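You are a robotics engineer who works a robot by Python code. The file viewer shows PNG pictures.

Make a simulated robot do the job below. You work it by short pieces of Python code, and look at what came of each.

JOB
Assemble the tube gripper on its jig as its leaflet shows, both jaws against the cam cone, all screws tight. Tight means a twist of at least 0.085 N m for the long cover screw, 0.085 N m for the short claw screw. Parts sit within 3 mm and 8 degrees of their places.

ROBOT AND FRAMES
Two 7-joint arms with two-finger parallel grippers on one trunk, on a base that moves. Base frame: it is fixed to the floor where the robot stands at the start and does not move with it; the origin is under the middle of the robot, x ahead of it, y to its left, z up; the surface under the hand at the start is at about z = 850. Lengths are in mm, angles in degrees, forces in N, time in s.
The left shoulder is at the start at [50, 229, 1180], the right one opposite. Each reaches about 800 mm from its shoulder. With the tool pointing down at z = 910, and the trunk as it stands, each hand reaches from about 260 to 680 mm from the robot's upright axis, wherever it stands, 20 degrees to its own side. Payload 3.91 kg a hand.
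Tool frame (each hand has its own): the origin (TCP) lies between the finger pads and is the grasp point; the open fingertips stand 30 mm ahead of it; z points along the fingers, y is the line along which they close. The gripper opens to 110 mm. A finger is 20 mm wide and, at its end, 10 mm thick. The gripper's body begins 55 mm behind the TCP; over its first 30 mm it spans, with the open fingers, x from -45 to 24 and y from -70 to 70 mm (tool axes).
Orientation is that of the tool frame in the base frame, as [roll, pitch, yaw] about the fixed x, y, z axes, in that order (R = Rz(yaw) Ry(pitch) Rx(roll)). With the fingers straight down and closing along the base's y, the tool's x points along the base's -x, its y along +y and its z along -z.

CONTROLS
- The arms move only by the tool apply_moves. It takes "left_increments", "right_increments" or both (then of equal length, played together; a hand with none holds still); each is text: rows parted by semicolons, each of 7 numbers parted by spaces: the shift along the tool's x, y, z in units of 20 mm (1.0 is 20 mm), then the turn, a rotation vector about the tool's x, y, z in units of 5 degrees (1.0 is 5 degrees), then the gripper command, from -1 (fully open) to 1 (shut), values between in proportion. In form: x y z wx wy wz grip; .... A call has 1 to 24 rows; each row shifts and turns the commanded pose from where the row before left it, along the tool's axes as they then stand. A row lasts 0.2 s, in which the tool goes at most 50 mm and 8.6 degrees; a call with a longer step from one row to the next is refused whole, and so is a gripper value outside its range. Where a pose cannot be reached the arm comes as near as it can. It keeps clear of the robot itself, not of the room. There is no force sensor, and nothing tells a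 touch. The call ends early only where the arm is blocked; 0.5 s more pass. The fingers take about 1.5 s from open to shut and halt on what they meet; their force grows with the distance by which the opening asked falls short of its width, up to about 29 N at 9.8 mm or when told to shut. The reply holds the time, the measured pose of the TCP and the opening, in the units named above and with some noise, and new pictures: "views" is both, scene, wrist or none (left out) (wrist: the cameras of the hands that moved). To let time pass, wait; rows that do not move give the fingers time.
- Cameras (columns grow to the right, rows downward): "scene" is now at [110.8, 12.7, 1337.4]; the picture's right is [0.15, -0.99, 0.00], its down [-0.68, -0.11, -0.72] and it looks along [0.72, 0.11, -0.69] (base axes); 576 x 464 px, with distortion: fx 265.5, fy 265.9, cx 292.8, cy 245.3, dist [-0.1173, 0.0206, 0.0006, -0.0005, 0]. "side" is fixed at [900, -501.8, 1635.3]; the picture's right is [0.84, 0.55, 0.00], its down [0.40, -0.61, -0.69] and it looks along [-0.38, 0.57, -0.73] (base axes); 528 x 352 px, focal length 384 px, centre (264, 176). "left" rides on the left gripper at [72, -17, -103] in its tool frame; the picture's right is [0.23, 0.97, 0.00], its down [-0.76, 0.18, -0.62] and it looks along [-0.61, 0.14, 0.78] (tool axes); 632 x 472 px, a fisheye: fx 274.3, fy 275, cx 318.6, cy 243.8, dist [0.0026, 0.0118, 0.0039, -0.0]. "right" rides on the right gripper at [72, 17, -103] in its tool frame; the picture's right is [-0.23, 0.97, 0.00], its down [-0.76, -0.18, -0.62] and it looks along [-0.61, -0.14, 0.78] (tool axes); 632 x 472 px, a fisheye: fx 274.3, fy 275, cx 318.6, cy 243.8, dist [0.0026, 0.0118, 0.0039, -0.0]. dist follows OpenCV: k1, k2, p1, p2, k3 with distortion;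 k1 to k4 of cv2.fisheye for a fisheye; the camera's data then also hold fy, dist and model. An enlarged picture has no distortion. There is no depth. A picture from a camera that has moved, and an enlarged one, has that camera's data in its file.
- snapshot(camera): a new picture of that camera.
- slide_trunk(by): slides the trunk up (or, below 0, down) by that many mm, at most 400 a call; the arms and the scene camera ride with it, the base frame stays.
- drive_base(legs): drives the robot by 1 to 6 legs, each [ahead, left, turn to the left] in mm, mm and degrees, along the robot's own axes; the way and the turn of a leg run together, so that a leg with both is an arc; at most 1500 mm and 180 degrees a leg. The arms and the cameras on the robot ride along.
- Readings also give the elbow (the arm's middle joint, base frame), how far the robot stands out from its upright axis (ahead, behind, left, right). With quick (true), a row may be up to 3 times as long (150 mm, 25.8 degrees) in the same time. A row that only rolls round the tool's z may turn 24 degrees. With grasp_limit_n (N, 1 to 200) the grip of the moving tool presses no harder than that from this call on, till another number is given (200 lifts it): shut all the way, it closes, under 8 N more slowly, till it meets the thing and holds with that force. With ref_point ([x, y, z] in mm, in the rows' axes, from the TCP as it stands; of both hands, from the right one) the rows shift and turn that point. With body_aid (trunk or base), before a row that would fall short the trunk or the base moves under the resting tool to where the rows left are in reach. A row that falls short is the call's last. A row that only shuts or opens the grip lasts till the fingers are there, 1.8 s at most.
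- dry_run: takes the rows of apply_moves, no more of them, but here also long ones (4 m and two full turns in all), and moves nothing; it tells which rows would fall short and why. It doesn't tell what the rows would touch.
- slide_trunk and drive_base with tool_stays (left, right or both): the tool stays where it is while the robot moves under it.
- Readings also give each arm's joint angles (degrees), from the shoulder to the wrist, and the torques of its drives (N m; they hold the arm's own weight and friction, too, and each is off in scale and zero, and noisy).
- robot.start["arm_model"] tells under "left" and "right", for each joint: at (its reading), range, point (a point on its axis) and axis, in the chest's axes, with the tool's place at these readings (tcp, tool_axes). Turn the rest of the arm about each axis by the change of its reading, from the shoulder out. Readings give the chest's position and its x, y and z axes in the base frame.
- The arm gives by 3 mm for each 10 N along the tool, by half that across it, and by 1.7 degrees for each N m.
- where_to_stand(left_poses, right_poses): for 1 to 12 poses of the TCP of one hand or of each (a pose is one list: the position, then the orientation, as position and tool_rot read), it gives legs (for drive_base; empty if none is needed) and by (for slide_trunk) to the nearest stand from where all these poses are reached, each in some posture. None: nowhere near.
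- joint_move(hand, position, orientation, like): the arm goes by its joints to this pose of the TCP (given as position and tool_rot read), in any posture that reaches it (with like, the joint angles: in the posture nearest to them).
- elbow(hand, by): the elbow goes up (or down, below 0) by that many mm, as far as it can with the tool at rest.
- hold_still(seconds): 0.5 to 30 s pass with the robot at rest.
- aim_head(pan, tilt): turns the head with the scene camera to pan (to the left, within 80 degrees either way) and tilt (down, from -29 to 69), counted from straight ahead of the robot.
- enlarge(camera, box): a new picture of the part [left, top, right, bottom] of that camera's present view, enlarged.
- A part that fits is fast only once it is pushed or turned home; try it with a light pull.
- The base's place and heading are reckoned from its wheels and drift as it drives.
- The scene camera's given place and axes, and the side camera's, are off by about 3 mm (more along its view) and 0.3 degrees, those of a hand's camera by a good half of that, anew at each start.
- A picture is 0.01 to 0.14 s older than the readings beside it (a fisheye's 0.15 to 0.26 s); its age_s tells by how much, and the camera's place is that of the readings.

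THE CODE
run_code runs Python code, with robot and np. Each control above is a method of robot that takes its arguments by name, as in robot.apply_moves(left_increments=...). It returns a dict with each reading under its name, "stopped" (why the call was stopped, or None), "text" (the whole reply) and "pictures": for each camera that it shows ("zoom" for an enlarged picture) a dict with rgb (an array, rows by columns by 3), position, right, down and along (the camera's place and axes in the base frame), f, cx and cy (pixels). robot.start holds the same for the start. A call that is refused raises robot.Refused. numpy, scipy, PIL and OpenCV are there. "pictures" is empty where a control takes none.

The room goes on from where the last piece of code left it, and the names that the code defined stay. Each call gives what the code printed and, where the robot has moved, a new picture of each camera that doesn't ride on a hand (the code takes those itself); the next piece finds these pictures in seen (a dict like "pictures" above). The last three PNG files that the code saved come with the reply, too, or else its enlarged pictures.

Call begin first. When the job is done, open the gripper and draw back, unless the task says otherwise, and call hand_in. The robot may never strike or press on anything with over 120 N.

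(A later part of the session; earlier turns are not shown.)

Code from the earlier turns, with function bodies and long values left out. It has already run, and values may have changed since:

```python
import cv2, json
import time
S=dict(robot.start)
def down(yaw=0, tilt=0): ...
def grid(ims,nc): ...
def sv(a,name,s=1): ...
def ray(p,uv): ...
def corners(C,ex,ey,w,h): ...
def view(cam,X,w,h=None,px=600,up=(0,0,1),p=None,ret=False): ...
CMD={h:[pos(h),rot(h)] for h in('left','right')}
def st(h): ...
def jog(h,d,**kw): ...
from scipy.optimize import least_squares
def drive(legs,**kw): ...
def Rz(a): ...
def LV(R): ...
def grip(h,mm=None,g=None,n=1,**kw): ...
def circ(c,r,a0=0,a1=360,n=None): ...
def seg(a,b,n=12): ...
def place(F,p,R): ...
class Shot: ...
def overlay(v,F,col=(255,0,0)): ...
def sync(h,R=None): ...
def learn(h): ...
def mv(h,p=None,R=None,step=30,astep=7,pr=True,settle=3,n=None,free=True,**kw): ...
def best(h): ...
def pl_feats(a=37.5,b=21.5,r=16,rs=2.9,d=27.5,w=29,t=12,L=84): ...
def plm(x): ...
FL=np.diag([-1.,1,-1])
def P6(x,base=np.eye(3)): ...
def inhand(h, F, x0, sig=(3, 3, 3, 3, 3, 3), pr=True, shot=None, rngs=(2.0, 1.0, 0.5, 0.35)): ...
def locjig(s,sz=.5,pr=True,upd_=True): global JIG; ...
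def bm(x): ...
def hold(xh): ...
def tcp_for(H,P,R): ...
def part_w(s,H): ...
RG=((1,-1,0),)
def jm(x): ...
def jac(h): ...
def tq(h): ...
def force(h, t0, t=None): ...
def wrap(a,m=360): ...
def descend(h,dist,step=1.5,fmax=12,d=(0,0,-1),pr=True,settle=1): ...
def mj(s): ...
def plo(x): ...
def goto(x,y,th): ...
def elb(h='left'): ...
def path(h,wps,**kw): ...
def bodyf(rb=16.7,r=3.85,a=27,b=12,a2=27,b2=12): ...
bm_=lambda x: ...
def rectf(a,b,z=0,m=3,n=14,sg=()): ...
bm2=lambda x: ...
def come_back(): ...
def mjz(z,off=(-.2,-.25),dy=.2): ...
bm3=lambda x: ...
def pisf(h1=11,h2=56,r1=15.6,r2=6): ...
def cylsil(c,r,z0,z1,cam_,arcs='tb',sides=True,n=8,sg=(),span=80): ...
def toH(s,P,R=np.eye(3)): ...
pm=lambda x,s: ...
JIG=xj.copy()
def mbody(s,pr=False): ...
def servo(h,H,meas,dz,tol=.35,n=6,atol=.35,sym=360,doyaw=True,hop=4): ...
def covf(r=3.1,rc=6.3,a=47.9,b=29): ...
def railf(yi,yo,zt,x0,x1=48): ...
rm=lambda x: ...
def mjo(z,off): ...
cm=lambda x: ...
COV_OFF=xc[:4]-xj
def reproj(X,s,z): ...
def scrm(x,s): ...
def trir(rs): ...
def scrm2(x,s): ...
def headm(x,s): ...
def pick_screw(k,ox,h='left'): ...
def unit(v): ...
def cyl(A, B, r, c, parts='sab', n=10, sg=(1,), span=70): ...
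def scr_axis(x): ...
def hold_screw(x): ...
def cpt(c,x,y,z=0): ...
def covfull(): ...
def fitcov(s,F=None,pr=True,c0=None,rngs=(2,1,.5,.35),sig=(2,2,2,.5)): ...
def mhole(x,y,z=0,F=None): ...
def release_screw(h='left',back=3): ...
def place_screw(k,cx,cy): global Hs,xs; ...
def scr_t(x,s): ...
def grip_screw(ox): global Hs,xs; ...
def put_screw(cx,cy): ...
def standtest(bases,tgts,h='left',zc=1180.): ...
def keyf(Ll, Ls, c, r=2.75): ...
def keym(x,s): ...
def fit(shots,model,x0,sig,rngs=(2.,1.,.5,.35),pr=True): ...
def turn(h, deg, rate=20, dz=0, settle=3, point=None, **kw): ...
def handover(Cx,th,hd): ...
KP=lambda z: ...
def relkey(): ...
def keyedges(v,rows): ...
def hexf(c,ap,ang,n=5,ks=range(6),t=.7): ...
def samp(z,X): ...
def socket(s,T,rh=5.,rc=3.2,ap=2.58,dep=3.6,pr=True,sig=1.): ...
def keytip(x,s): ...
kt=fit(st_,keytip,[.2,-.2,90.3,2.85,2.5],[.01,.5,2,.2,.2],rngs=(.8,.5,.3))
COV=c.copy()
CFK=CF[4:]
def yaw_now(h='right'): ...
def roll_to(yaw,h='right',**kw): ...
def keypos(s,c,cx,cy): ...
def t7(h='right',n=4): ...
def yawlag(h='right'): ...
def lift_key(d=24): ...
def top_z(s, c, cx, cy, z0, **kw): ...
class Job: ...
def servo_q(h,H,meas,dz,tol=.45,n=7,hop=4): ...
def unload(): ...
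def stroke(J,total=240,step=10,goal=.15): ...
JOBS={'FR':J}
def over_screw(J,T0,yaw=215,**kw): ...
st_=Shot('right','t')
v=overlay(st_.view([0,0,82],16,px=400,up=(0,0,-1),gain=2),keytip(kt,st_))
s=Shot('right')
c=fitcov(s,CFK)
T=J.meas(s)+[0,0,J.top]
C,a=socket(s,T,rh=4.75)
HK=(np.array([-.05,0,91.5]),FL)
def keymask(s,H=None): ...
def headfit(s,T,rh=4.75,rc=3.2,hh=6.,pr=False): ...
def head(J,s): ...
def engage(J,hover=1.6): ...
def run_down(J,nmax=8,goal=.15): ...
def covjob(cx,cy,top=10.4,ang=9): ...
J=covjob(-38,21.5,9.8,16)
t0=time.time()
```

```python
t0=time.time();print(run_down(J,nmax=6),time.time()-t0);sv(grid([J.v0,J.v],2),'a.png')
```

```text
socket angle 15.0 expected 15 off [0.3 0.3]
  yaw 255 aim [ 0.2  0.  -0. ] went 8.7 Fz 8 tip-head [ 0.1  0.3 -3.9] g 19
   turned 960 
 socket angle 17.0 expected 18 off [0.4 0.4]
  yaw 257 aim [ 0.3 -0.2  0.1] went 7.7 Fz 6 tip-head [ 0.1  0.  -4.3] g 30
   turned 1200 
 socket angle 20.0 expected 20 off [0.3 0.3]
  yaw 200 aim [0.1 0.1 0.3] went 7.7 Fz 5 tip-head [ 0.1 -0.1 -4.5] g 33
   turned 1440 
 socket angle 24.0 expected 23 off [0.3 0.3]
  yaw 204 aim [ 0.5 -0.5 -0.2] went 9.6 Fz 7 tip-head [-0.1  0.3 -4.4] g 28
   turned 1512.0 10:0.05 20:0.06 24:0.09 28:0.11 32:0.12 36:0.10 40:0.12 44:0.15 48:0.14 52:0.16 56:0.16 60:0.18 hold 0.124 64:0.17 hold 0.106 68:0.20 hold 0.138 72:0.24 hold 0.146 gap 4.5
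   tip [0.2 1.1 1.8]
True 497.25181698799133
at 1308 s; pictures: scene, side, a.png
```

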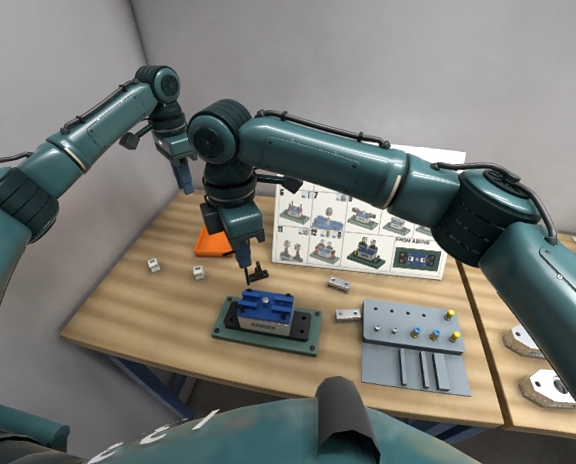

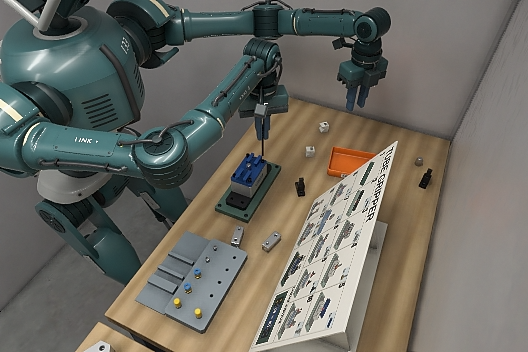

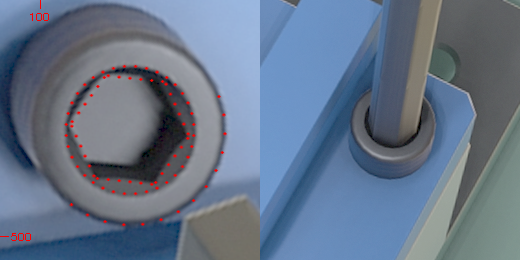

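```python
def goto_screw(J,T0):
    jog('right',[0,0,10],pr=False,settle=0);roll_to(230)
    T=np.array(T0)+[0,0,J.top];mv('right',[T[0],T[1],max(CMD['right'][0][2],T[2]+91.5+30)],pr=False,settle=0);mv('right',T+[0,0,91.5+21],settle=4,pr=False)
J=covjob(-38,-21.5);JOBS['FL']=J;goto_screw(J,cpt(COV,-38,-21.5))
t0=time.time();print(run_down(J,nmax=8),time.time()-t0);sv(grid([J.v0,J.v],2),'a.png')
```

```text
socket angle 9.0 expected 9 off [-0.   0.7]
  yaw 249 aim [-0.2 -0.1 -0.5] went 7.7 Fz 6 tip-head [-0.4 -0.7 -4.4] g 41
   turned 240 
 socket angle 11.0 expected 12 off [-0.1  0.7]
  yaw 251 aim [ 0.2 -0.2 -0.8] went 7.7 Fz 5 tip-head [ 0.1  0.3 -4. ] g 26
   turned 480 
 socket angle 13.0 expected 14 off [-0.1  0.7]
  yaw 253 aim [ 0.2  0.2 -0.2] went 8.7 Fz 7 tip-head [ 0.3  0.8 -4. ] g 25
   turned 720 
 socket angle 16.0 expected 16 off [-0.1  0.7]
  yaw 256 aim [-0.4  0.3  0.2] went 7.7 Fz 5 tip-head [ 0.2 -0.3 -5. ] g 37
   turned 960 
 socket angle 17.0 expected 19 off [-0.2  0.6]
  yaw 257 aim [-0.  -0.  -0.2] went 8.7 Fz 7 tip-head [ 0.4  0.8 -4. ] g 22
   turned 1200 
 socket angle 18.0 expected 20 off [-0.2  0.6]
  yaw 258 aim [ 0.2 -0.3 -0.1] went 7.7 Fz 8 tip-head [ 0.3  0.8 -3.8] g 25
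   turned 1440 240:0.04
 socket angle 21.0 expected 21 off [-0.2  0.6]
  yaw 201 aim [ 0.5 -0.  -0.3] went 5.8 Fz 7 tip-head [-1.3 -0.1 -0.6] g 36
  yaw 201 aim [0.2 0.7 0.3] went 8.7 Fz 7 tip-head [ 0.3 -0.2 -4.2] g 24
   turned 1536.0 10:0.06 20:0.08 24:0.09 28:0.11 32:0.13 36:0.07 40:0.12 44:0.14 48:0.15 52:0.17 hold 0.080 56:0.19 hold 0.045 60:0.17 hold 0.086 64:0.20 hold 0.087 68:0.20 hold 0.116 72:0.21 hold 0.096 76:0.23 hold 0.107 80:0.22 hold 0.108 84:0.21 hold 0.133 88:0.24 hold 0.138 92:0.23 hold 0.137 96:0.20 hold 0.146 gap 4.5
   tip [0.3 0.9 1.4]
True 1256.1688005924225
at 1606 s; pictures: scene, side, a.png
```

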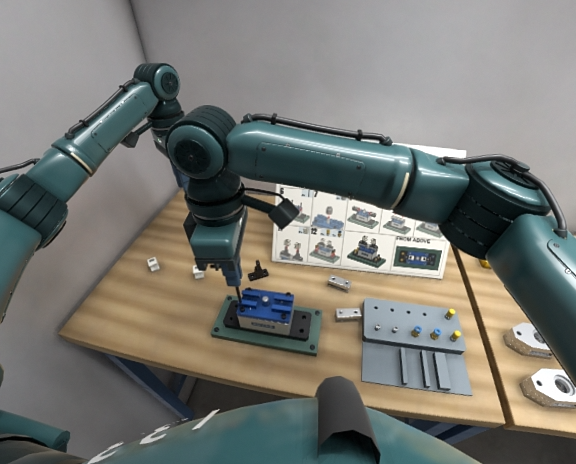

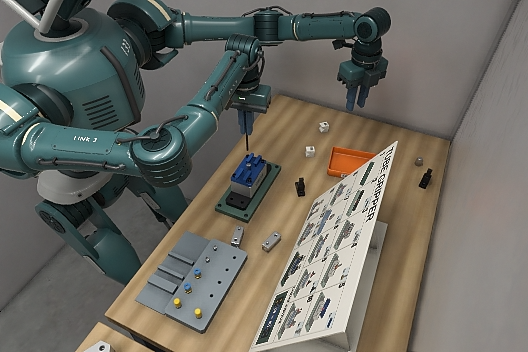

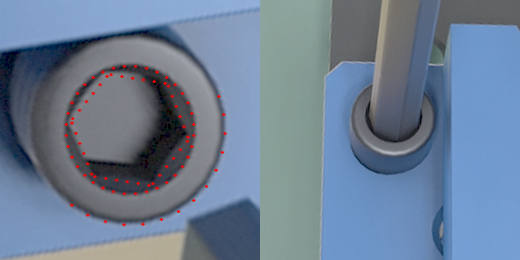

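```python
J=covjob(38,21.5);JOBS['RR']=J;goto_screw(J,cpt(COV,38,21.5))
t0=time.time();print(run_down(J,nmax=8),time.time()-t0);sv(grid([J.v0,J.v],2),'a.png')
```

```text
socket angle 9.0 expected 9 off [-0.3 -0.1]
  yaw 249 aim [-0.5  0.2 -0.6] went 7.7 Fz 5 tip-head [-0.  -0.1 -4.9] g 29
   turned 240 
 socket angle 11.0 expected 12 off [-0.5 -0.2]
  yaw 251 aim [ 0.3 -0.  -0.2] went 8.7 Fz 7 tip-head [ 0.   0.6 -4.1] g 24
   turned 480 
 socket angle 14.0 expected 14 off [-0.5 -0.2]
  yaw 254 aim [0.3 0.  0. ] went 7.7 Fz 5 tip-head [-0.3  0.2 -4.3] g 31
   turned 720 
 socket angle 17.0 expected 17 off [-0.5 -0.3]
  yaw 257 aim [ 0.2 -0.1  0.9] went 5.8 Fz 5 tip-head [-0.   0.5 -3.6] g 23
   turned 960 
 socket angle 20.0 expected 20 off [-0.5 -0.2]
  yaw 200 aim [-0.1 -0.3 -0.4] went 7.7 Fz 6 tip-head [ 0.5 -0.  -4.7] g 21
   turned 1200 
 socket angle 22.0 expected 23 off [-0.6 -0.4]
  yaw 202 aim [-1.   1.3  0.1] went 8.7 Fz 6 tip-head [ 0.2 -0.5 -4.3] g 33
   turned 1440 
 socket angle 26.0 expected 25 off [-0.6 -0.4]
  yaw 206 aim [0.3 0.2 0.2] went 6.7 Fz 6 tip-head [ 0.3  0.  -4.2] g 24
   turned 1512.0 20:0.06 24:0.08 28:0.09 32:0.11 36:0.12 40:0.12 44:0.13 48:0.13 52:0.14 56:0.16 60:0.17 hold 0.076 64:0.21 hold 0.118 68:0.18 hold 0.077 72:0.19 hold 0.142 gap 4.5
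   tip [-0.5  0.6  1.3]
True 961.5256443023682
at 1830 s; pictures: scene, side, a.png
```

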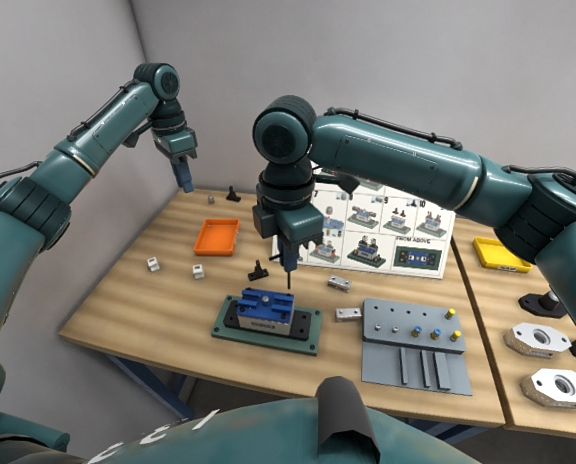

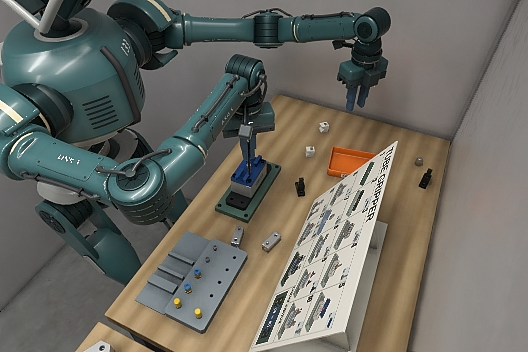

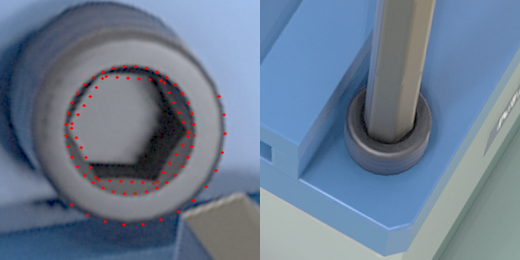

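```python
jog('right',[0,0,20],pr=False,settle=0);roll_to(8)
mv('right',[497,55,1055],settle=4)
s=Shot('right');c=fitcov(s,CFK);ims=[]
for n,cx,cy in [('FR',38,-21.5),('RL',-38,21.5),('FL',-38,-21.5),('RR',38,21.5)]:
    C,a=socket(s,cpt(c,cx,cy,5.9),rh=4.75,pr=False);print(n,a,'key was at %.0f'%((JOBS[n].ang-2.5)%60),((C-c[:3])@Rz(c[3])).round(1));ims.append(socket.v)
xj=fit(s,lambda x:place([seg([-48,100,-.4],[-48,-100,-.4],30)+RG,seg([45,105,-.4],[-45,105,-.4],20)+RG,seg([-45,-105,-.4],[45,-105,-.4],20)+RG],x[:3],x[3]),JIG,[4,4,3,1],rngs=(4,2,1,.5));print(c-xj,COV_OFF)
sv(grid(ims,4),'a.png');sv(view('scene',c[:3],130,80,px=800),'b.png')
```

```text
right [ 497.2   56.6 1058.4] [ 179.9    0.  -171.8] err [0.2 1.6 3.4] [-0.03 -0.05  0.2 ] gap 4.4 q [94.7, -2.9, -82.5, 84.4, 93.9, -97.6, 89.6]
fit [489.92  54.97 929.04 -80.96] good 133/136 
FR 59.0 key was at 52 [ 37.6 -22.1   5.9]
RL 24.0 key was at 12 [-38.2  22.1   5.9]
FL 57.0 key was at 45 [-38.7 -21.2   5.9]
RR 20.0 key was at 14 [38.1 21.1  5.9]
fit [489.37  55.57 865.38   8.14] good 70/70 0:30/0.00 1:20/0.00 2:20/0.00
[  0.54  -0.61  63.66 -89.1 ] [  0.4   -0.06  64.31 -89.83]
at 1835 s; pictures: scene, side, a.png, b.png
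```

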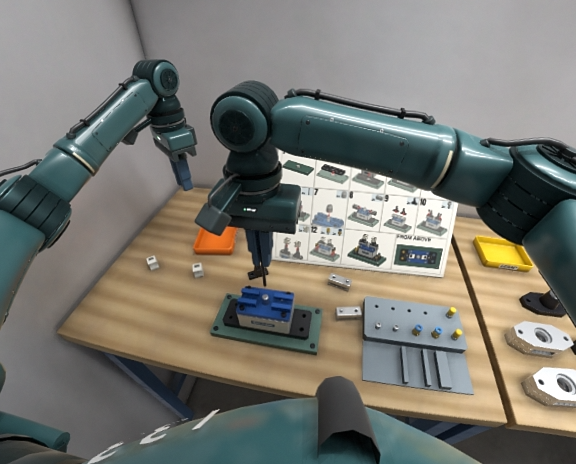

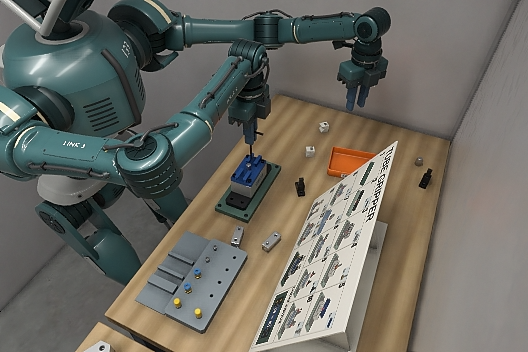

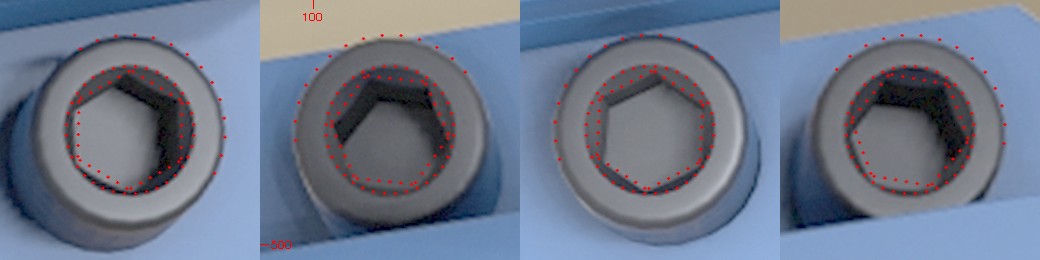

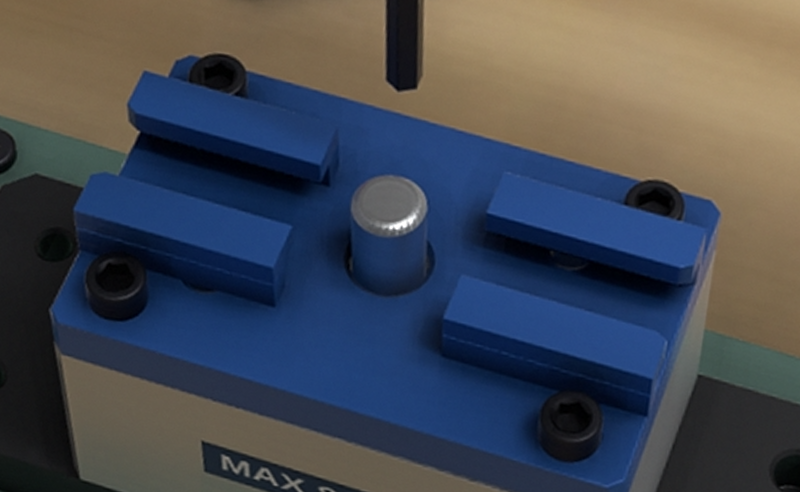

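```python
COV=c.copy();JIG=xj.copy();COV_OFF=c-xj
def rel2w(p): b=S['robot x, y, heading'];return np.array([b[0],b[1],0])+Rz(b[2])@np.array(p,float)
mv('right',[490,-60,1130],pr=False,settle=0)
mv('right',rel2w([360,-300,1150]),down(10))
def goto_stay(x,y,th):
    bx,by,bt=S['robot x, y, heading'];d=Rz(-bt)@np.array([x-bx,y-by,0]);legs=[]
    if np.hypot(*d[:2])>3: legs.append([float(d[0]),float(d[1]),0])
    if abs(th-bt)>1: legs.append([0,0,float(th-bt)])
    r=drive(legs,tool_stays='left');st('left');elb();return r
path('left',[([690,290,1040],down(0))])
goto_stay(132,-111,-18)
path('left',[([790,300,1030],down(0))])
goto_stay(132,-111,-45)
```

```text
right [ 540.1 -344.5 1152.4] [ 179.9    0.  -170.2] err [ 1.37 -0.07  2.4 ] [ 0.1   0.02 -0.2 ] gap 4.4 q [108.0, 67.5, -78.8, 115.9, 109.5, -111.5, 53.0]
left [ 690.4  289.2 1040.7] [-179.9   -0.2  179.7] err [ 0.36 -0.72  0.63] [-0.09  0.18 -0.27] gap 23.5 q [84.3, 27.2, -60.4, 46.3, 67.0, -105.6, 4.4]
  elbow [399.5, 293.5, 1156.9] wall gap 203
base [133.8, -112.2, -17.2] chest [132.4, -112.4, 1181.1] out [453.0, 295.0, 616.0, 573.0]
left [ 682.4  298.9 1040.5] [ 179.7    0.1 -179.2] err [0. 0. 0.] [0. 0. 0.] gap 23.5 q [63.8, 80.9, -50.1, 82.7, 83.9, -103.3, 17.4]
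  elbow [399.6, 363.0, 1164.4] wall gap 134
left [ 791.3  300.6 1031.4] [-180.    -0.1  179.7] err [0.65 0.3  0.7 ] [ 0.    0.05 -0.15] gap 23.5 q [79.5, 55.7, -52.8, 41.8, 64.2, -104.0, -2.2]
  elbow [501.0, 272.2, 1159.0] wall gap 238
base [132.3, -112.5, -44.7] chest [133.4, -112.5, 1173.9] out [409.0, 295.0, 815.0, 572.0]
left [ 790.6  301.1 1030.1] [-179.7   -0.1  179.9] err [0. 0. 0.] [0. 0. 0.] gap 23.5 q [54.1, 109.8, -65.9, 60.9, 105.1, -86.9, -1.9]
  elbow [490.9, 273.1, 1231.2] wall gap 236
at 1852 s; pictures: scene, side
```

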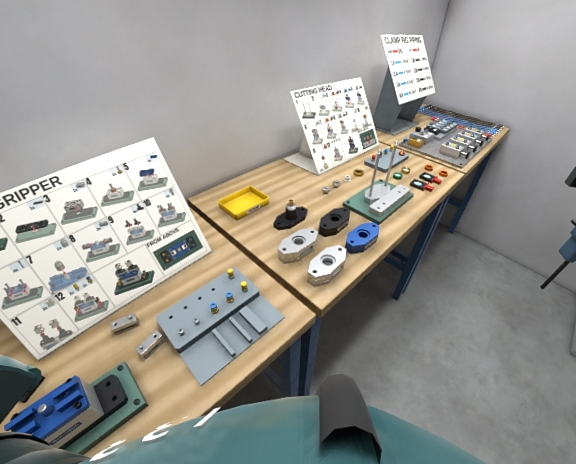

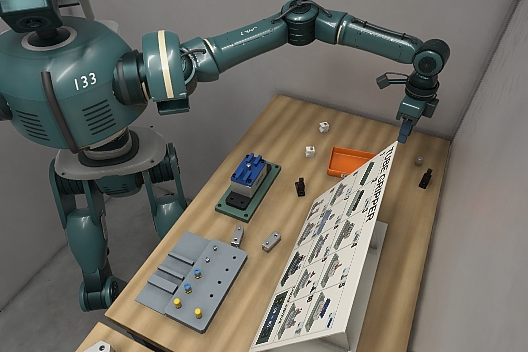

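```python
goto_stay(130,0,-45)
grip('left',50,n=0)
mv('left',[830,385,985],down(8),settle=4);elb()
s=Shot('left');sv(s.p,'b.png')
o=s.ortho([860,372,858],130,110,px=910,gain=1.6);sv(o,'a.png')
sv(grid([view('side',[838,400,862],50,px=400)['rgb'],view('side',[872,340,872],80,px=400)['rgb']],2),'c.png')
```

```text
base [129.0, 0.6, -44.8] chest [131.6, -0.2, 1174.2] out [409.0, 295.0, 736.0, 572.0]
left [ 792.1  302.7 1030.8] [-179.7   -0.1 -180. ] err [0. 0. 0.] [0. 0. 0.] gap 23.5 q [52.4, 107.6, -58.4, 78.5, 101.5, -87.6, 18.6]
  elbow [501.3, 378.8, 1228.6] wall gap 133
left [828.2 385.2 985.1] [ 179.9    0.  -171.9] err [-1.8  0.2  0.1] [0.1  0.01 0.1 ] gap 49.5 q [50.5, 100.0, -63.6, 53.8, 102.6, -83.6, 7.5]
  elbow [528.0, 361.3, 1202.8] wall gap 154
at 1858 s; pictures: scene, side, b.png, a.png, c.png
```

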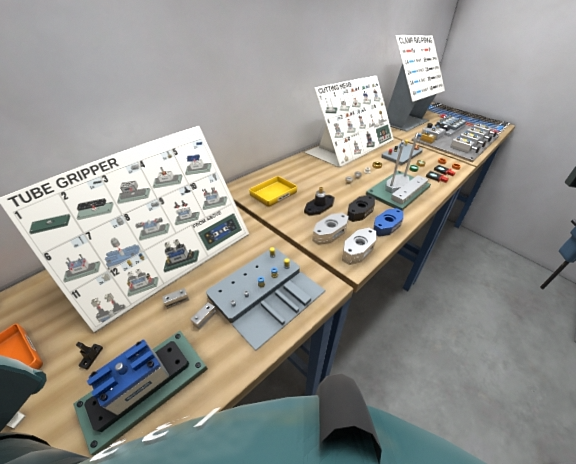

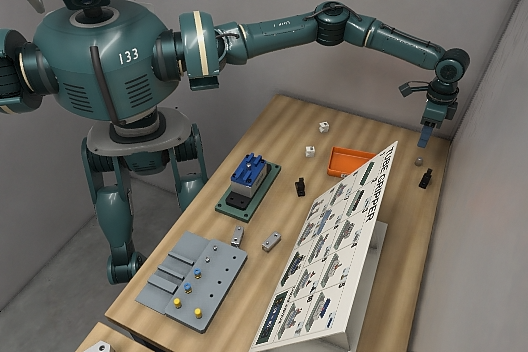

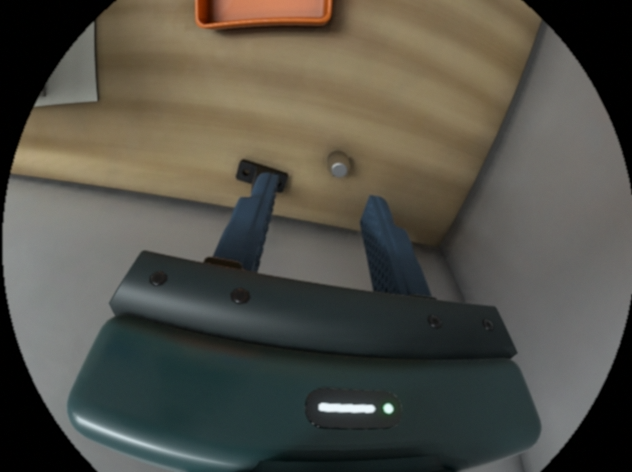

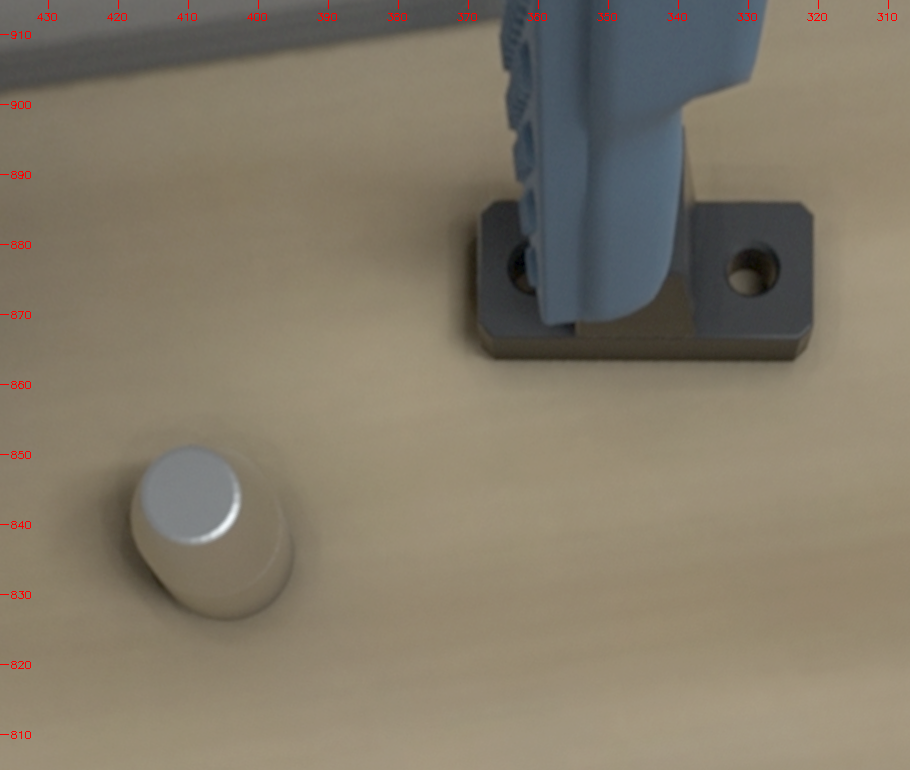

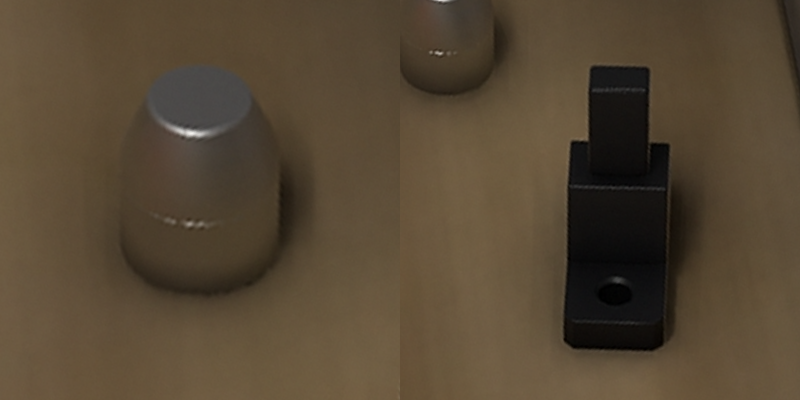

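```python
grip('left',38,n=0)
mv('left',[836,406,925],down(8),settle=4,step=15)
s=Shot('left')
def conem(x,s,hh=24.): return [circ([x[0],x[1],x[2]+x[4]-.3],x[3],n=30)+(-1,)]+[f[:2] for f in cylsil(x[:2],x[5],x[2]+.5,x[2]+11.5,s.p['position'],arcs='b')]
x=fit(s,conem,[838.1,405.9,850,6.3,24,10],[2,2,0,.5,1,.3]);xcn=x
v1=overlay(s.view([x[0],x[1],862],40,px=400,gain=1.4),conem(x,s))
mv('left',CMD['left'][0]+np.r_[x[:2],884]-s.P,step=8)
print(grip('left',g=1,n=3))
jog('left',[0,0,12],step=6,pr=False,free=False);jog('left',[-40,-60,130],settle=4)
s=Shot('left');P0=s.P+s.R@[0,0,34];x=fit(s,conem,[*P0,*xcn[3:]],[2,2,.5,0,0,0]);HC=toH(s,x[:3]);print(HC[0])
sv(grid([v1['rgb'],overlay(s.view(P0+[0,0,12],40,px=400,gain=1.4),conem(x,s))['rgb']],2),'a.png')
```

```text
left [835.9 405.6 925.6] [ 179.9   -0.1 -171.9] err [-0.1 -0.4  0.6] [0.08 0.11 0.1 ] gap 37.3 q [47.8, 94.1, -71.7, 43.6, 109.6, -75.9, 0.3]
fit [838.68 405.81 850.     6.57  24.53  10.03] good 52/60 0:27/0.02 1:8/0.02 2:8/0.01 3:14/0.03
left [838.8 406.8 882.4] [ 179.9   -0.1 -171.9] err [-0.08  0.15 -1.78] [0.06 0.08 0.07] gap 37.3 q [44.7, 88.9, -75.3, 36.7, 114.9, -71.6, -3.5]
19.3
left [ 797.6  346.7 1025.4] [ 179.9   -0.1 -171.9] err [-1.26  0.02 -0.33] [0.04 0.06 0.05] gap 19.3 q [48.2, 108.5, -59.4, 70.7, 104.8, -85.1, 17.8]
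fit [797.35 346.9  991.66   6.57  24.53  10.03] good 34/52 0:24/0.11 2:8/0.01 3:12/0.02
[ 0.7   0.15 34.19]
at 1867 s; pictures: scene, side, a.png
```

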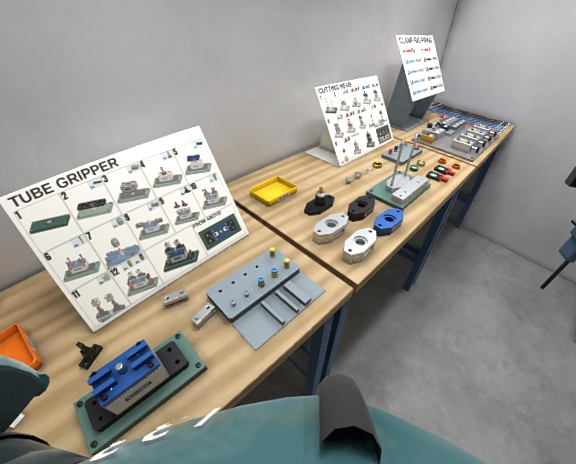

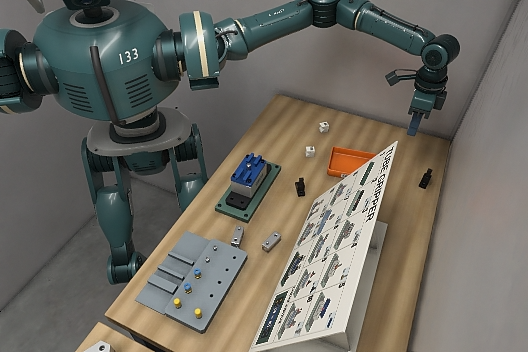

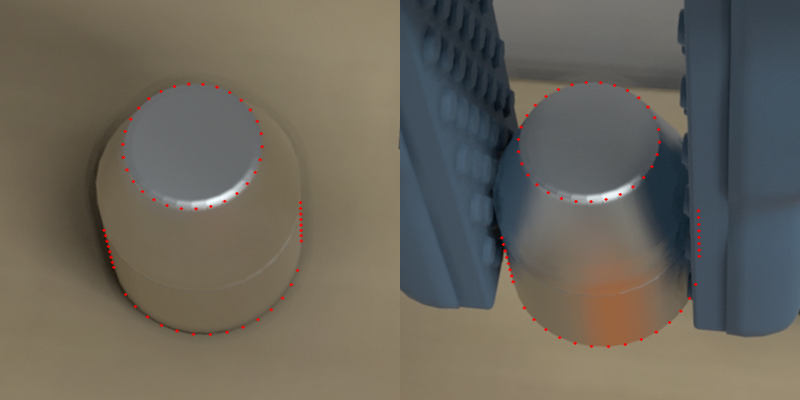

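```python
HC=(np.array([1.15,0,33.3]),FL)
def back_home(th=0):
    path('left',[([790,300,1040],down(0))])
    goto_stay(125,-115,-45);goto_stay(125,-115,-18)
    path('left',[([690,280,1040],down(0))])
    goto_stay(115,-130,th)
    path('left',[([600,150,1040],down(-30))])
back_home()
mv('left',[490,55,1020],down(-82),settle=4);elb()
s=Shot('left');xj=fit(s,jm,JIG,[10,10,3,2],rngs=(10,5,2,1,.5));JIG=xj.copy();COV=JIG+COV_OFF
c=fitcov(s,CFK);COV=c.copy()
rodm=lambda x:[circ([x[0],x[1],x[2]],x[3],n=30)+(-1,)]
xr_=fit(s,rodm,[c[0],c[1],c[2]+15,4.8],[1,1,0,.5]);print(xr_[:3]-c[:3])
v=s.view(c[:3]+[0,0,8],70,px=600,gain=1.3);sv(overlay(v,rodm(xr_)+place(CFK,c[:3],c[3])),'a.png')
```

```text
left [ 790.8  299.5 1040.8] [-180.     0.2  179.9] err [ 0.67 -0.42  0.67] [-0.   -0.17 -0.08] gap 19.3 q [52.0, 107.8, -56.9, 79.1, 101.3, -88.4, 19.1]
  elbow [501.3, 377.7, 1233.3] wall gap 134
base [128.5, -119.5, -44.9] chest [127.4, -119.0, 1177.8] out [409.0, 295.0, 818.0, 573.0]
left [ 791.6  295.3 1040.7] [-180.     0.2  179.9] err [0. 0. 0.] [0. 0. 0.] gap 19.3 q [52.9, 108.9, -63.3, 59.2, 104.3, -88.1, -2.5]
  elbow [491.8, 262.9, 1232.6] wall gap 246
base [128.1, -116.0, -18.0] chest [124.0, -116.1, 1177.8] out [557.0, 295.0, 656.0, 573.0]
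left [ 793.9  292.4 1039.8] [179.9   0.1 179.8] err [0. 0. 0.] [0. 0. 0.] gap 19.3 q [78.6, 52.7, -41.7, 38.6, 53.8, -107.1, -5.0]
  elbow [507.3, 256.6, 1153.6] wall gap 254
left [ 689.4  280.3 1039.5] [179.9   0.1 179.8] err [-0.3   0.15 -0.25] [ 0.05 -0.05 -0.1 ] gap 19.3 q [53.6, 76.5, -34.4, 81.5, 78.6, -108.2, 17.1]
  elbow [407.5, 345.0, 1138.6] wall gap 153
base [114.3, -127.3, -0.1] chest [112.0, -129.2, 1178.3] out [621.0, 295.0, 490.0, 573.0]
left [ 689.   281.9 1040.6] [ 179.9    0.1 -179.9] err [0. 0. 0.] [0. 0. 0.] gap 19.3 q [76.1, 40.3, -46.0, 55.2, 59.7, -110.8, 5.2]
  elbow [406.6, 290.4, 1134.0] wall gap 207
left [ 598.8  149.4 1039.6] [-179.5    0.1  150.2] err [-0.6 -0.3 -0.2] [-0.24  0.08  0.1 ] gap 19.3 q [80.8, 51.1, -67.9, 94.8, 85.8, -105.2, 12.3]
  elbow [371.9, 329.5, 1151.1] wall gap 164
left [ 490.5   53.5 1020.8] [179.9  -0.2  97.8] err [ 0.5 -1.5  0.8] [ 0.21 -0.07 -0.2 ] gap 19.3 q [76.4, 49.1, -68.8, 121.8, 87.9, -104.0, -11.2]
  elbow [373.7, 321.5, 1139.7] wall gap 172
fit [489.69  54.71 865.87   8.23] good 60/60 0:20/0.00 1:20/0.02 2:20/0.02
fit [489.82  53.72 929.81 -80.85] good 68/112 
fit [489.85  53.21 944.81   4.36] good 30/30 0:30/0.02
[ 0.02 -0.51 15.  ]
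at 1887 s; pictures: scene, side, a.png
```

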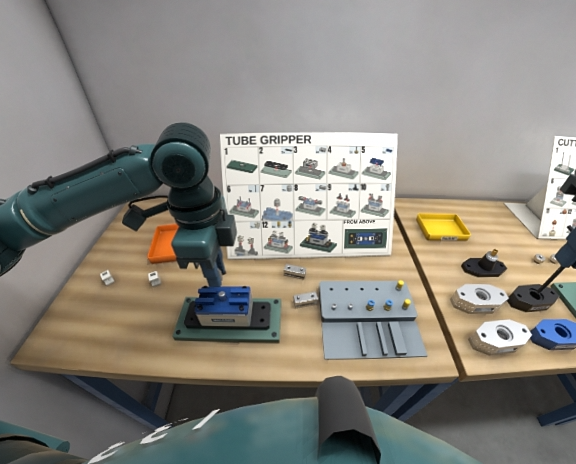

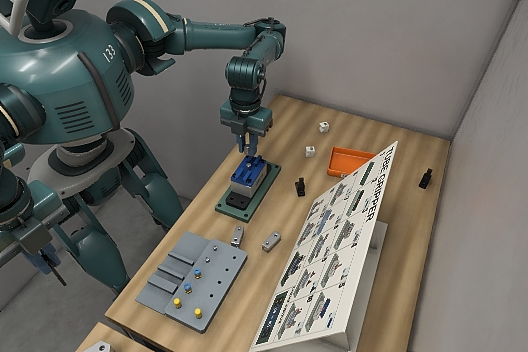

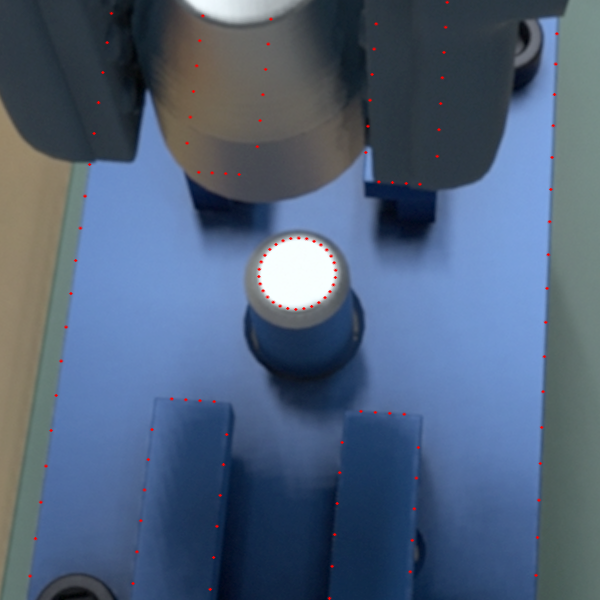

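```python
xr_=fit(s,rodm,[c[0],c[1],xj[2]+79.6,4.4],[1,1,0,.5]);ROD=xr_[:3]-xj[:3];print(ROD)
def mrod(s):
    x=fit(s,jm,JIG,[4,4,3,1],rngs=(3,1.5,.7,.35),pr=False);return x[:3]+ROD,0
servo('left',HC,mrod,2,tol=.35,doyaw=False)
d,F=descend('left',19,step=1,fmax=10)
s=Shot('left');T,_=mrod(s);print('cone bottom vs rod top',part_w(s,HC)[0]-T)
sv(grid([s.view(T,60,px=450,gain=1.3)['rgb'],view('side',T,70,px=450)['rgb']],2),'a.png')
```

```text
fit [489.74  53.46 945.47   4.34] good 30/30 0:30/0.02
[ 0.06 -1.24 79.6 ]
  servo [  0.12  -0.94 -39.84] 0.0
  servo [-0.08 -1.69  0.8 ] 0.0
  servo [-0.62  0.84 -0.8 ] 0.0
  servo [-0.4  -0.3   0.47] 0.0
  servo [ 0.43 -0.28  1.38] 0.0
  servo [ 0.38 -0.45 -0.5 ] 0.0
1.0:0,-1,2 2.0:-1,1,2 3.0:-1,1,-1 4.0:0,0,1 5.0:-0,0,2 6.0:-0,0,2 7.0:-1,0,1 8.0:-0,0,-1 9.0:-1,-0,3 10.0:-0,-0,3 11.0:-1,-0,1 12.0:-0,0,3 13.0:0,-1,1 14.0:1,0,3 15.0:0,2,6 16.0:2,2,9 17.0:-0,3,8 18.0:-1,4,11 CONTACT
  cmd [489.79  52.06 963.63] err [-0.69  0.54  3.17]
cone bottom vs rod top [ -0.09   0.22 -11.22]
at 1904 s; pictures: scene, side, a.png
```

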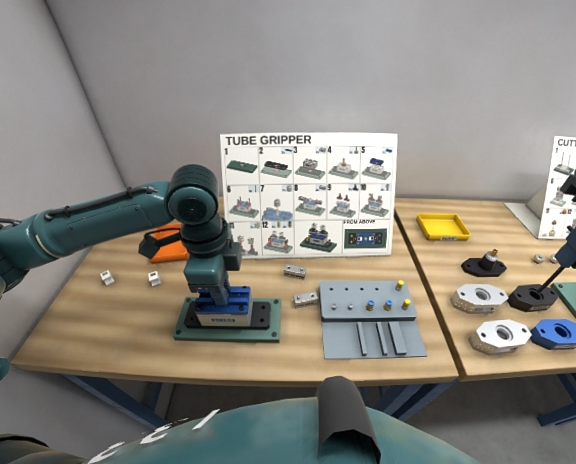

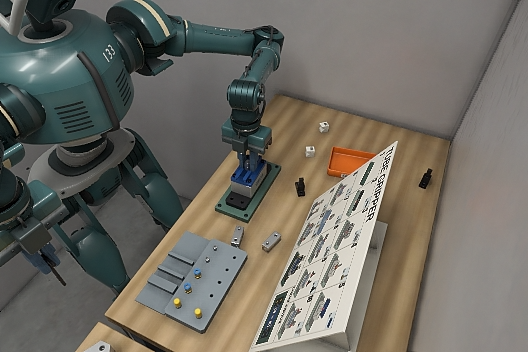

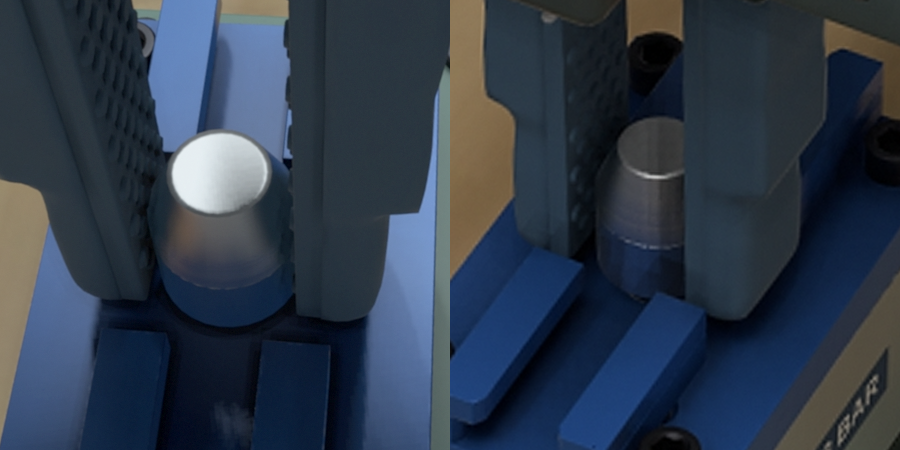

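```python
d,F=descend('left',6,step=1.5,fmax=15)
s=Shot('left');T,_=mrod(s);print('cone bottom vs rod top',part_w(s,HC)[0]-T)
x=fit(s,lambda x:[circ([x[0],x[1],x[2]+24.2],6.2,n=30)+(-1,)],part_w(s,HC)[0],[1,1,.01]);print(toH(s,x)[0])
sv(grid([s.view(T,60,px=450,gain=1.3)['rgb'],view('side',T,70,px=450)['rgb']],2),'a.png')
```

```text
1.5:-1,-0,3 3.0:0,-2,5 4.5:-0,-2,10 6.0:-1,-2,8
  cmd [489.79  52.06 957.63] err [-0.59  0.54  7.57]
cone bottom vs rod top [  0.38   0.06 -13.53]
fit [489.49  51.71 931.73] good 14/30 0:30/0.17
[-0.1   0.04 33.3 ]
at 1907 s; pictures: scene, side, a.png
```

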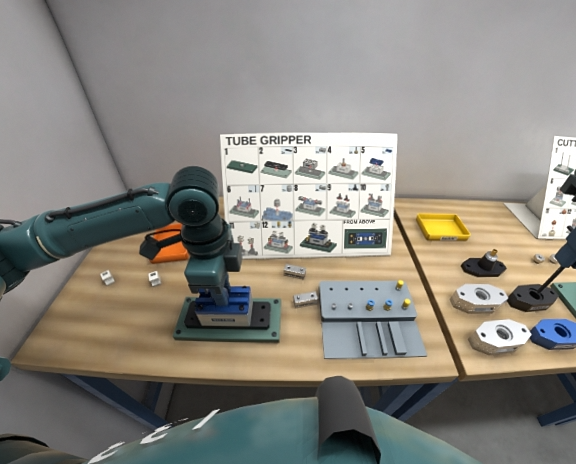

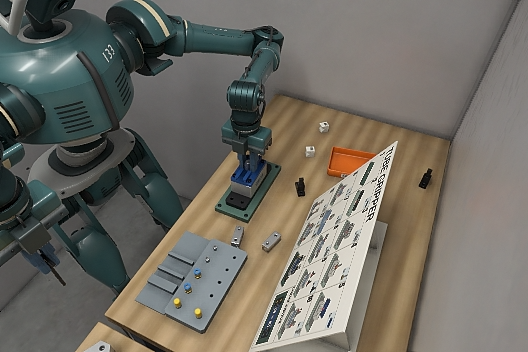

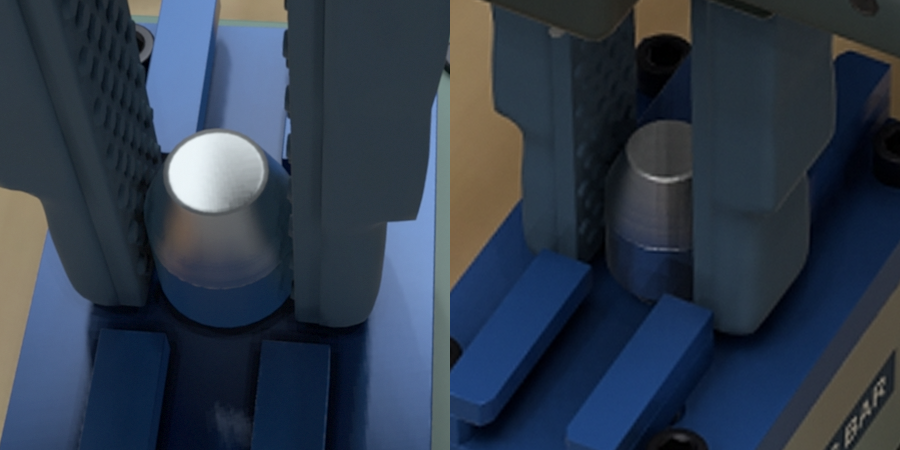

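```python
jog('left',[0,0,7],free=False,pr=False,step=4)
grip('left',36,n=1)
jog('left',[0,0,60],step=15,pr=False)
grip('left',100,n=0)
mv('left',[560,-60,1060],down(0,-20),pr=False)
mv('left',[625,-90,1010],down(0,-35),settle=4)
s=Shot('left');sv(s.p,'a.png')
```

```text
left [ 624.   -89.6 1009. ] [179.8  35.1 179.5] err [-1.   0.4 -1. ] [ 0.16 -0.1  -0.39] gap 100.0 q [81.3, 23.2, -83.4, 105.5, 48.4, -89.2, 79.8]
at 1916 s; pictures: scene, side, a.png
```

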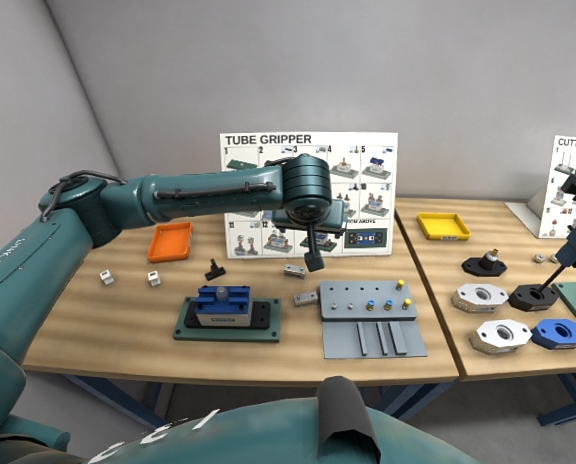

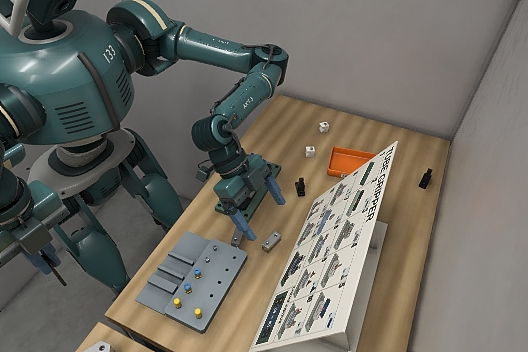

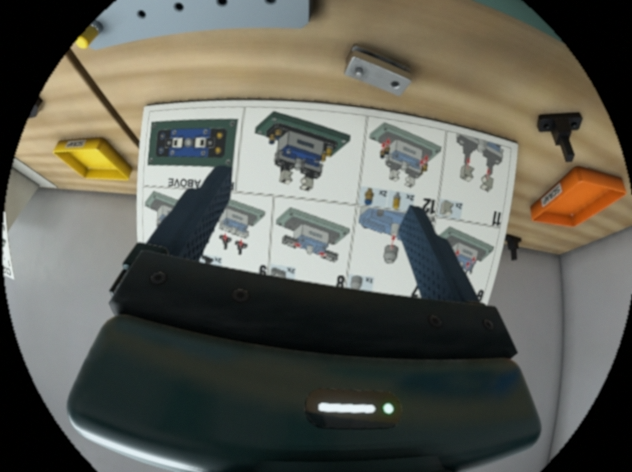

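```python
o_,d_=ray(s.p,(302,150));LV1=s.view(o_+d_*225,90,80,px=1100,up=(0,0,1))
o_,d_=ray(s.p,(190,142));LV2=s.view(o_+d_*245,100,60,px=1000,up=(0,0,1))
sv(LV1,'a.png');sv(LV2,'b.png')
```

```text
at 1916 s; pictures: a.png, b.png
```

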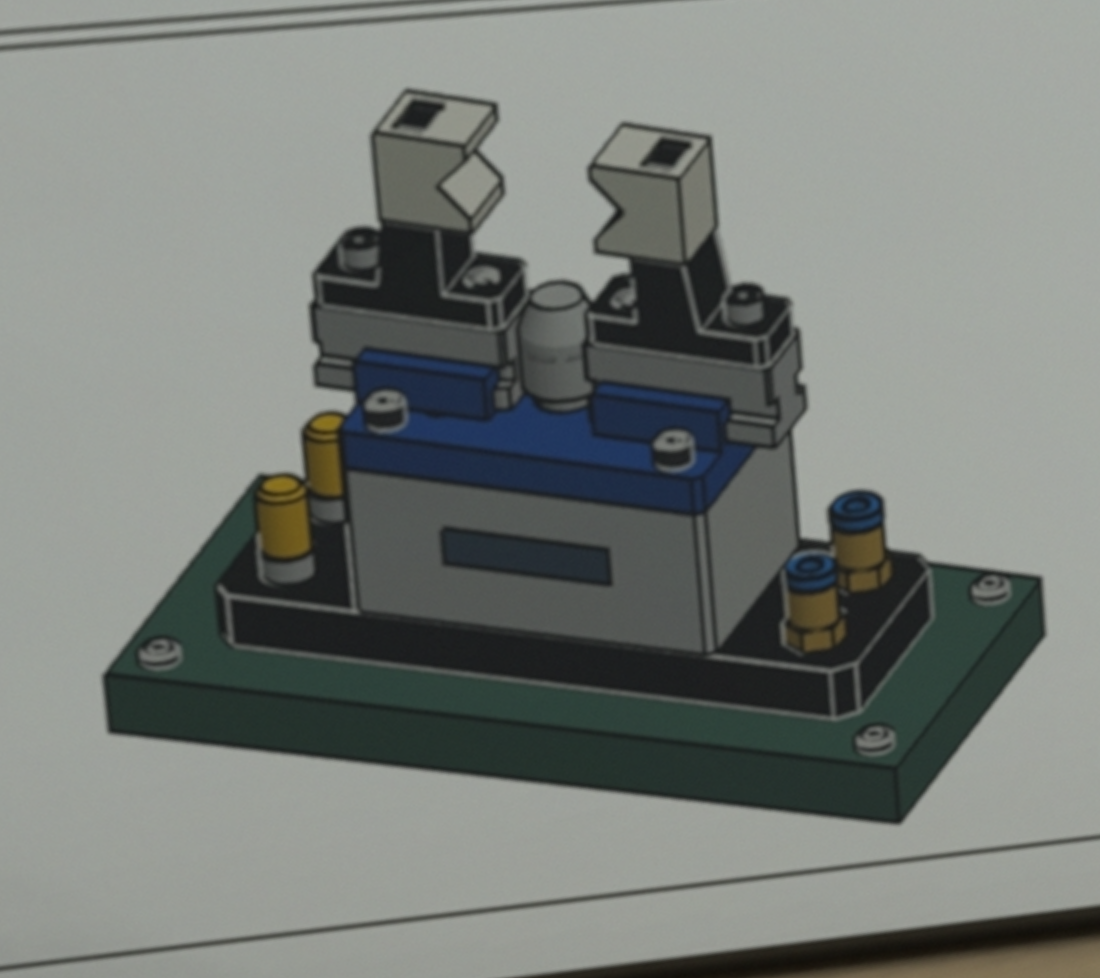

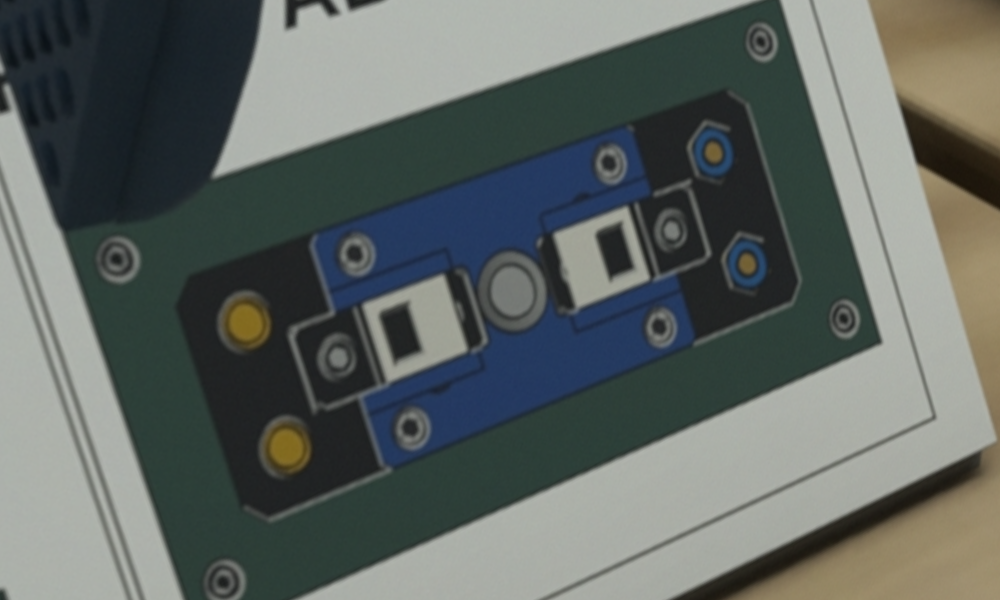

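```python
cp_=[((-105,-48,0),(105,677)),((105,-48,0),(898,768)),((105,48,0),(1041,578)),((-105,-48,-15.3),(109,731)),((105,-48,-15.3),(899,823)),((105,48,-15.3),(1045,634)),((-38,-21.5,70.2),(384,401)),((38,-21.5,70.2),(673,441)),((46,-29,14),(704,652)),((46,-29,64),(692,478)),((-46,-29,64),(345,433)),((-46,-29,14),(358,612)),((-95,-38,3),(159,648)),((95,-38,3),(875,735)),((95,38,3),(991,584))]
X=np.array([a for a,b in cp_],float);U=np.array([b for a,b in cp_],float)
def pj(x,X): 
    a=np.c_[X,np.ones(len(X))]@x[:8].reshape(2,4).T;return a/(1+a@x[8:10]*1e-4)[:,None]
x0=np.r_[np.linalg.lstsq(np.c_[X,np.ones(len(X))],U,rcond=None)[0].T.ravel(),0,0]
so=least_squares(lambda x:(pj(x,X)-U).ravel(),x0);print(so.fun.round(1))
def lf(uv,y): 
    r=least_squares(lambda a:pj(so.x,np.array([[a[0],y,a[1]]]))[0]-uv,[0,50]);return r.x.round(1)
for n,uv,y in [('cone top',(557,295),0),('cone bottom front',(545,400),-10),('sil top',(281,486),-15),('fit top',(811,565),-15),('pad L hole',(420,115),0),('pad R hole',(667,153),0),('screw L',(360,238),0),('screw R',(745,295),0),('pin L',(483,275),0),('padL bottom',(383,221),-9.5),('padL top',(373,135),-9.5),('claw base top R',(700,333),-9.5),('jaw top R end',(757,367),-9.5),('jaw bottom R end',(775,447),-9.5),('jaw top R inner',(590,346),-9.5)]: print(n,lf(uv,y))
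print('my cone top',79.6-11.2+24.3);sv(np.zeros((8,8,3),np.uint8),'a.png')
```

```text
[-0.3 -1.8 -1.2  0.6  0.7  1.2  0.  -0.7  1.5 -0.9  0.3 -1.4  1.3 -0.2 -0.8 -3.1  0.6  3.6  0.1  0.7 -0.3  1.2  0.1  1.5 -0.4  0.6 -0.4 -1.  -1.4 -0.2]
cone top [-0. 93.]
cone bottom front [-0.7 69.1]
sil top [-70.2  38.5]
fit top [70.3 34.9]
pad L hole [-33.  138.3]
pad R hole [ 32.3 137.4]
screw L [-51.3 101.6]
screw R [ 50.7 100.2]
pin L [-19.4  95.8]
padL bottom [-40.5 113.1]
padL top [-41.5 136.8]
claw base top R [42.1 93.6]
jaw top R end [56.9 86.1]
jaw bottom R end [60.3 63.9]
jaw top R inner [12.2 85.7]
my cone top 92.69999999999999
at 1916 s; pictures: a.png
```

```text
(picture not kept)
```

```python
mv('left',[585,-80,1000],down(0),settle=4)
s=Shot('left');o=s.ortho([590,-80,872],130,140,px=780,gain=1.2);sv(o,'a.png')
sv(grid([view('scene',[552,-95,862],70,px=450)['rgb'],view('side',[631,-60,862],70,px=450)['rgb']],2),'b.png')
```

```text
left [585.6 -78.8 999.9] [ 180.     0.1 -180. ] err [ 0.6  1.2 -0.1] [-0.  -0.1 -0. ] gap 100.0 q [80.3, 19.9, -75.7, 89.9, 80.7, -100.7, 68.0]
at 1918 s; pictures: scene, side, a.png, b.png
```

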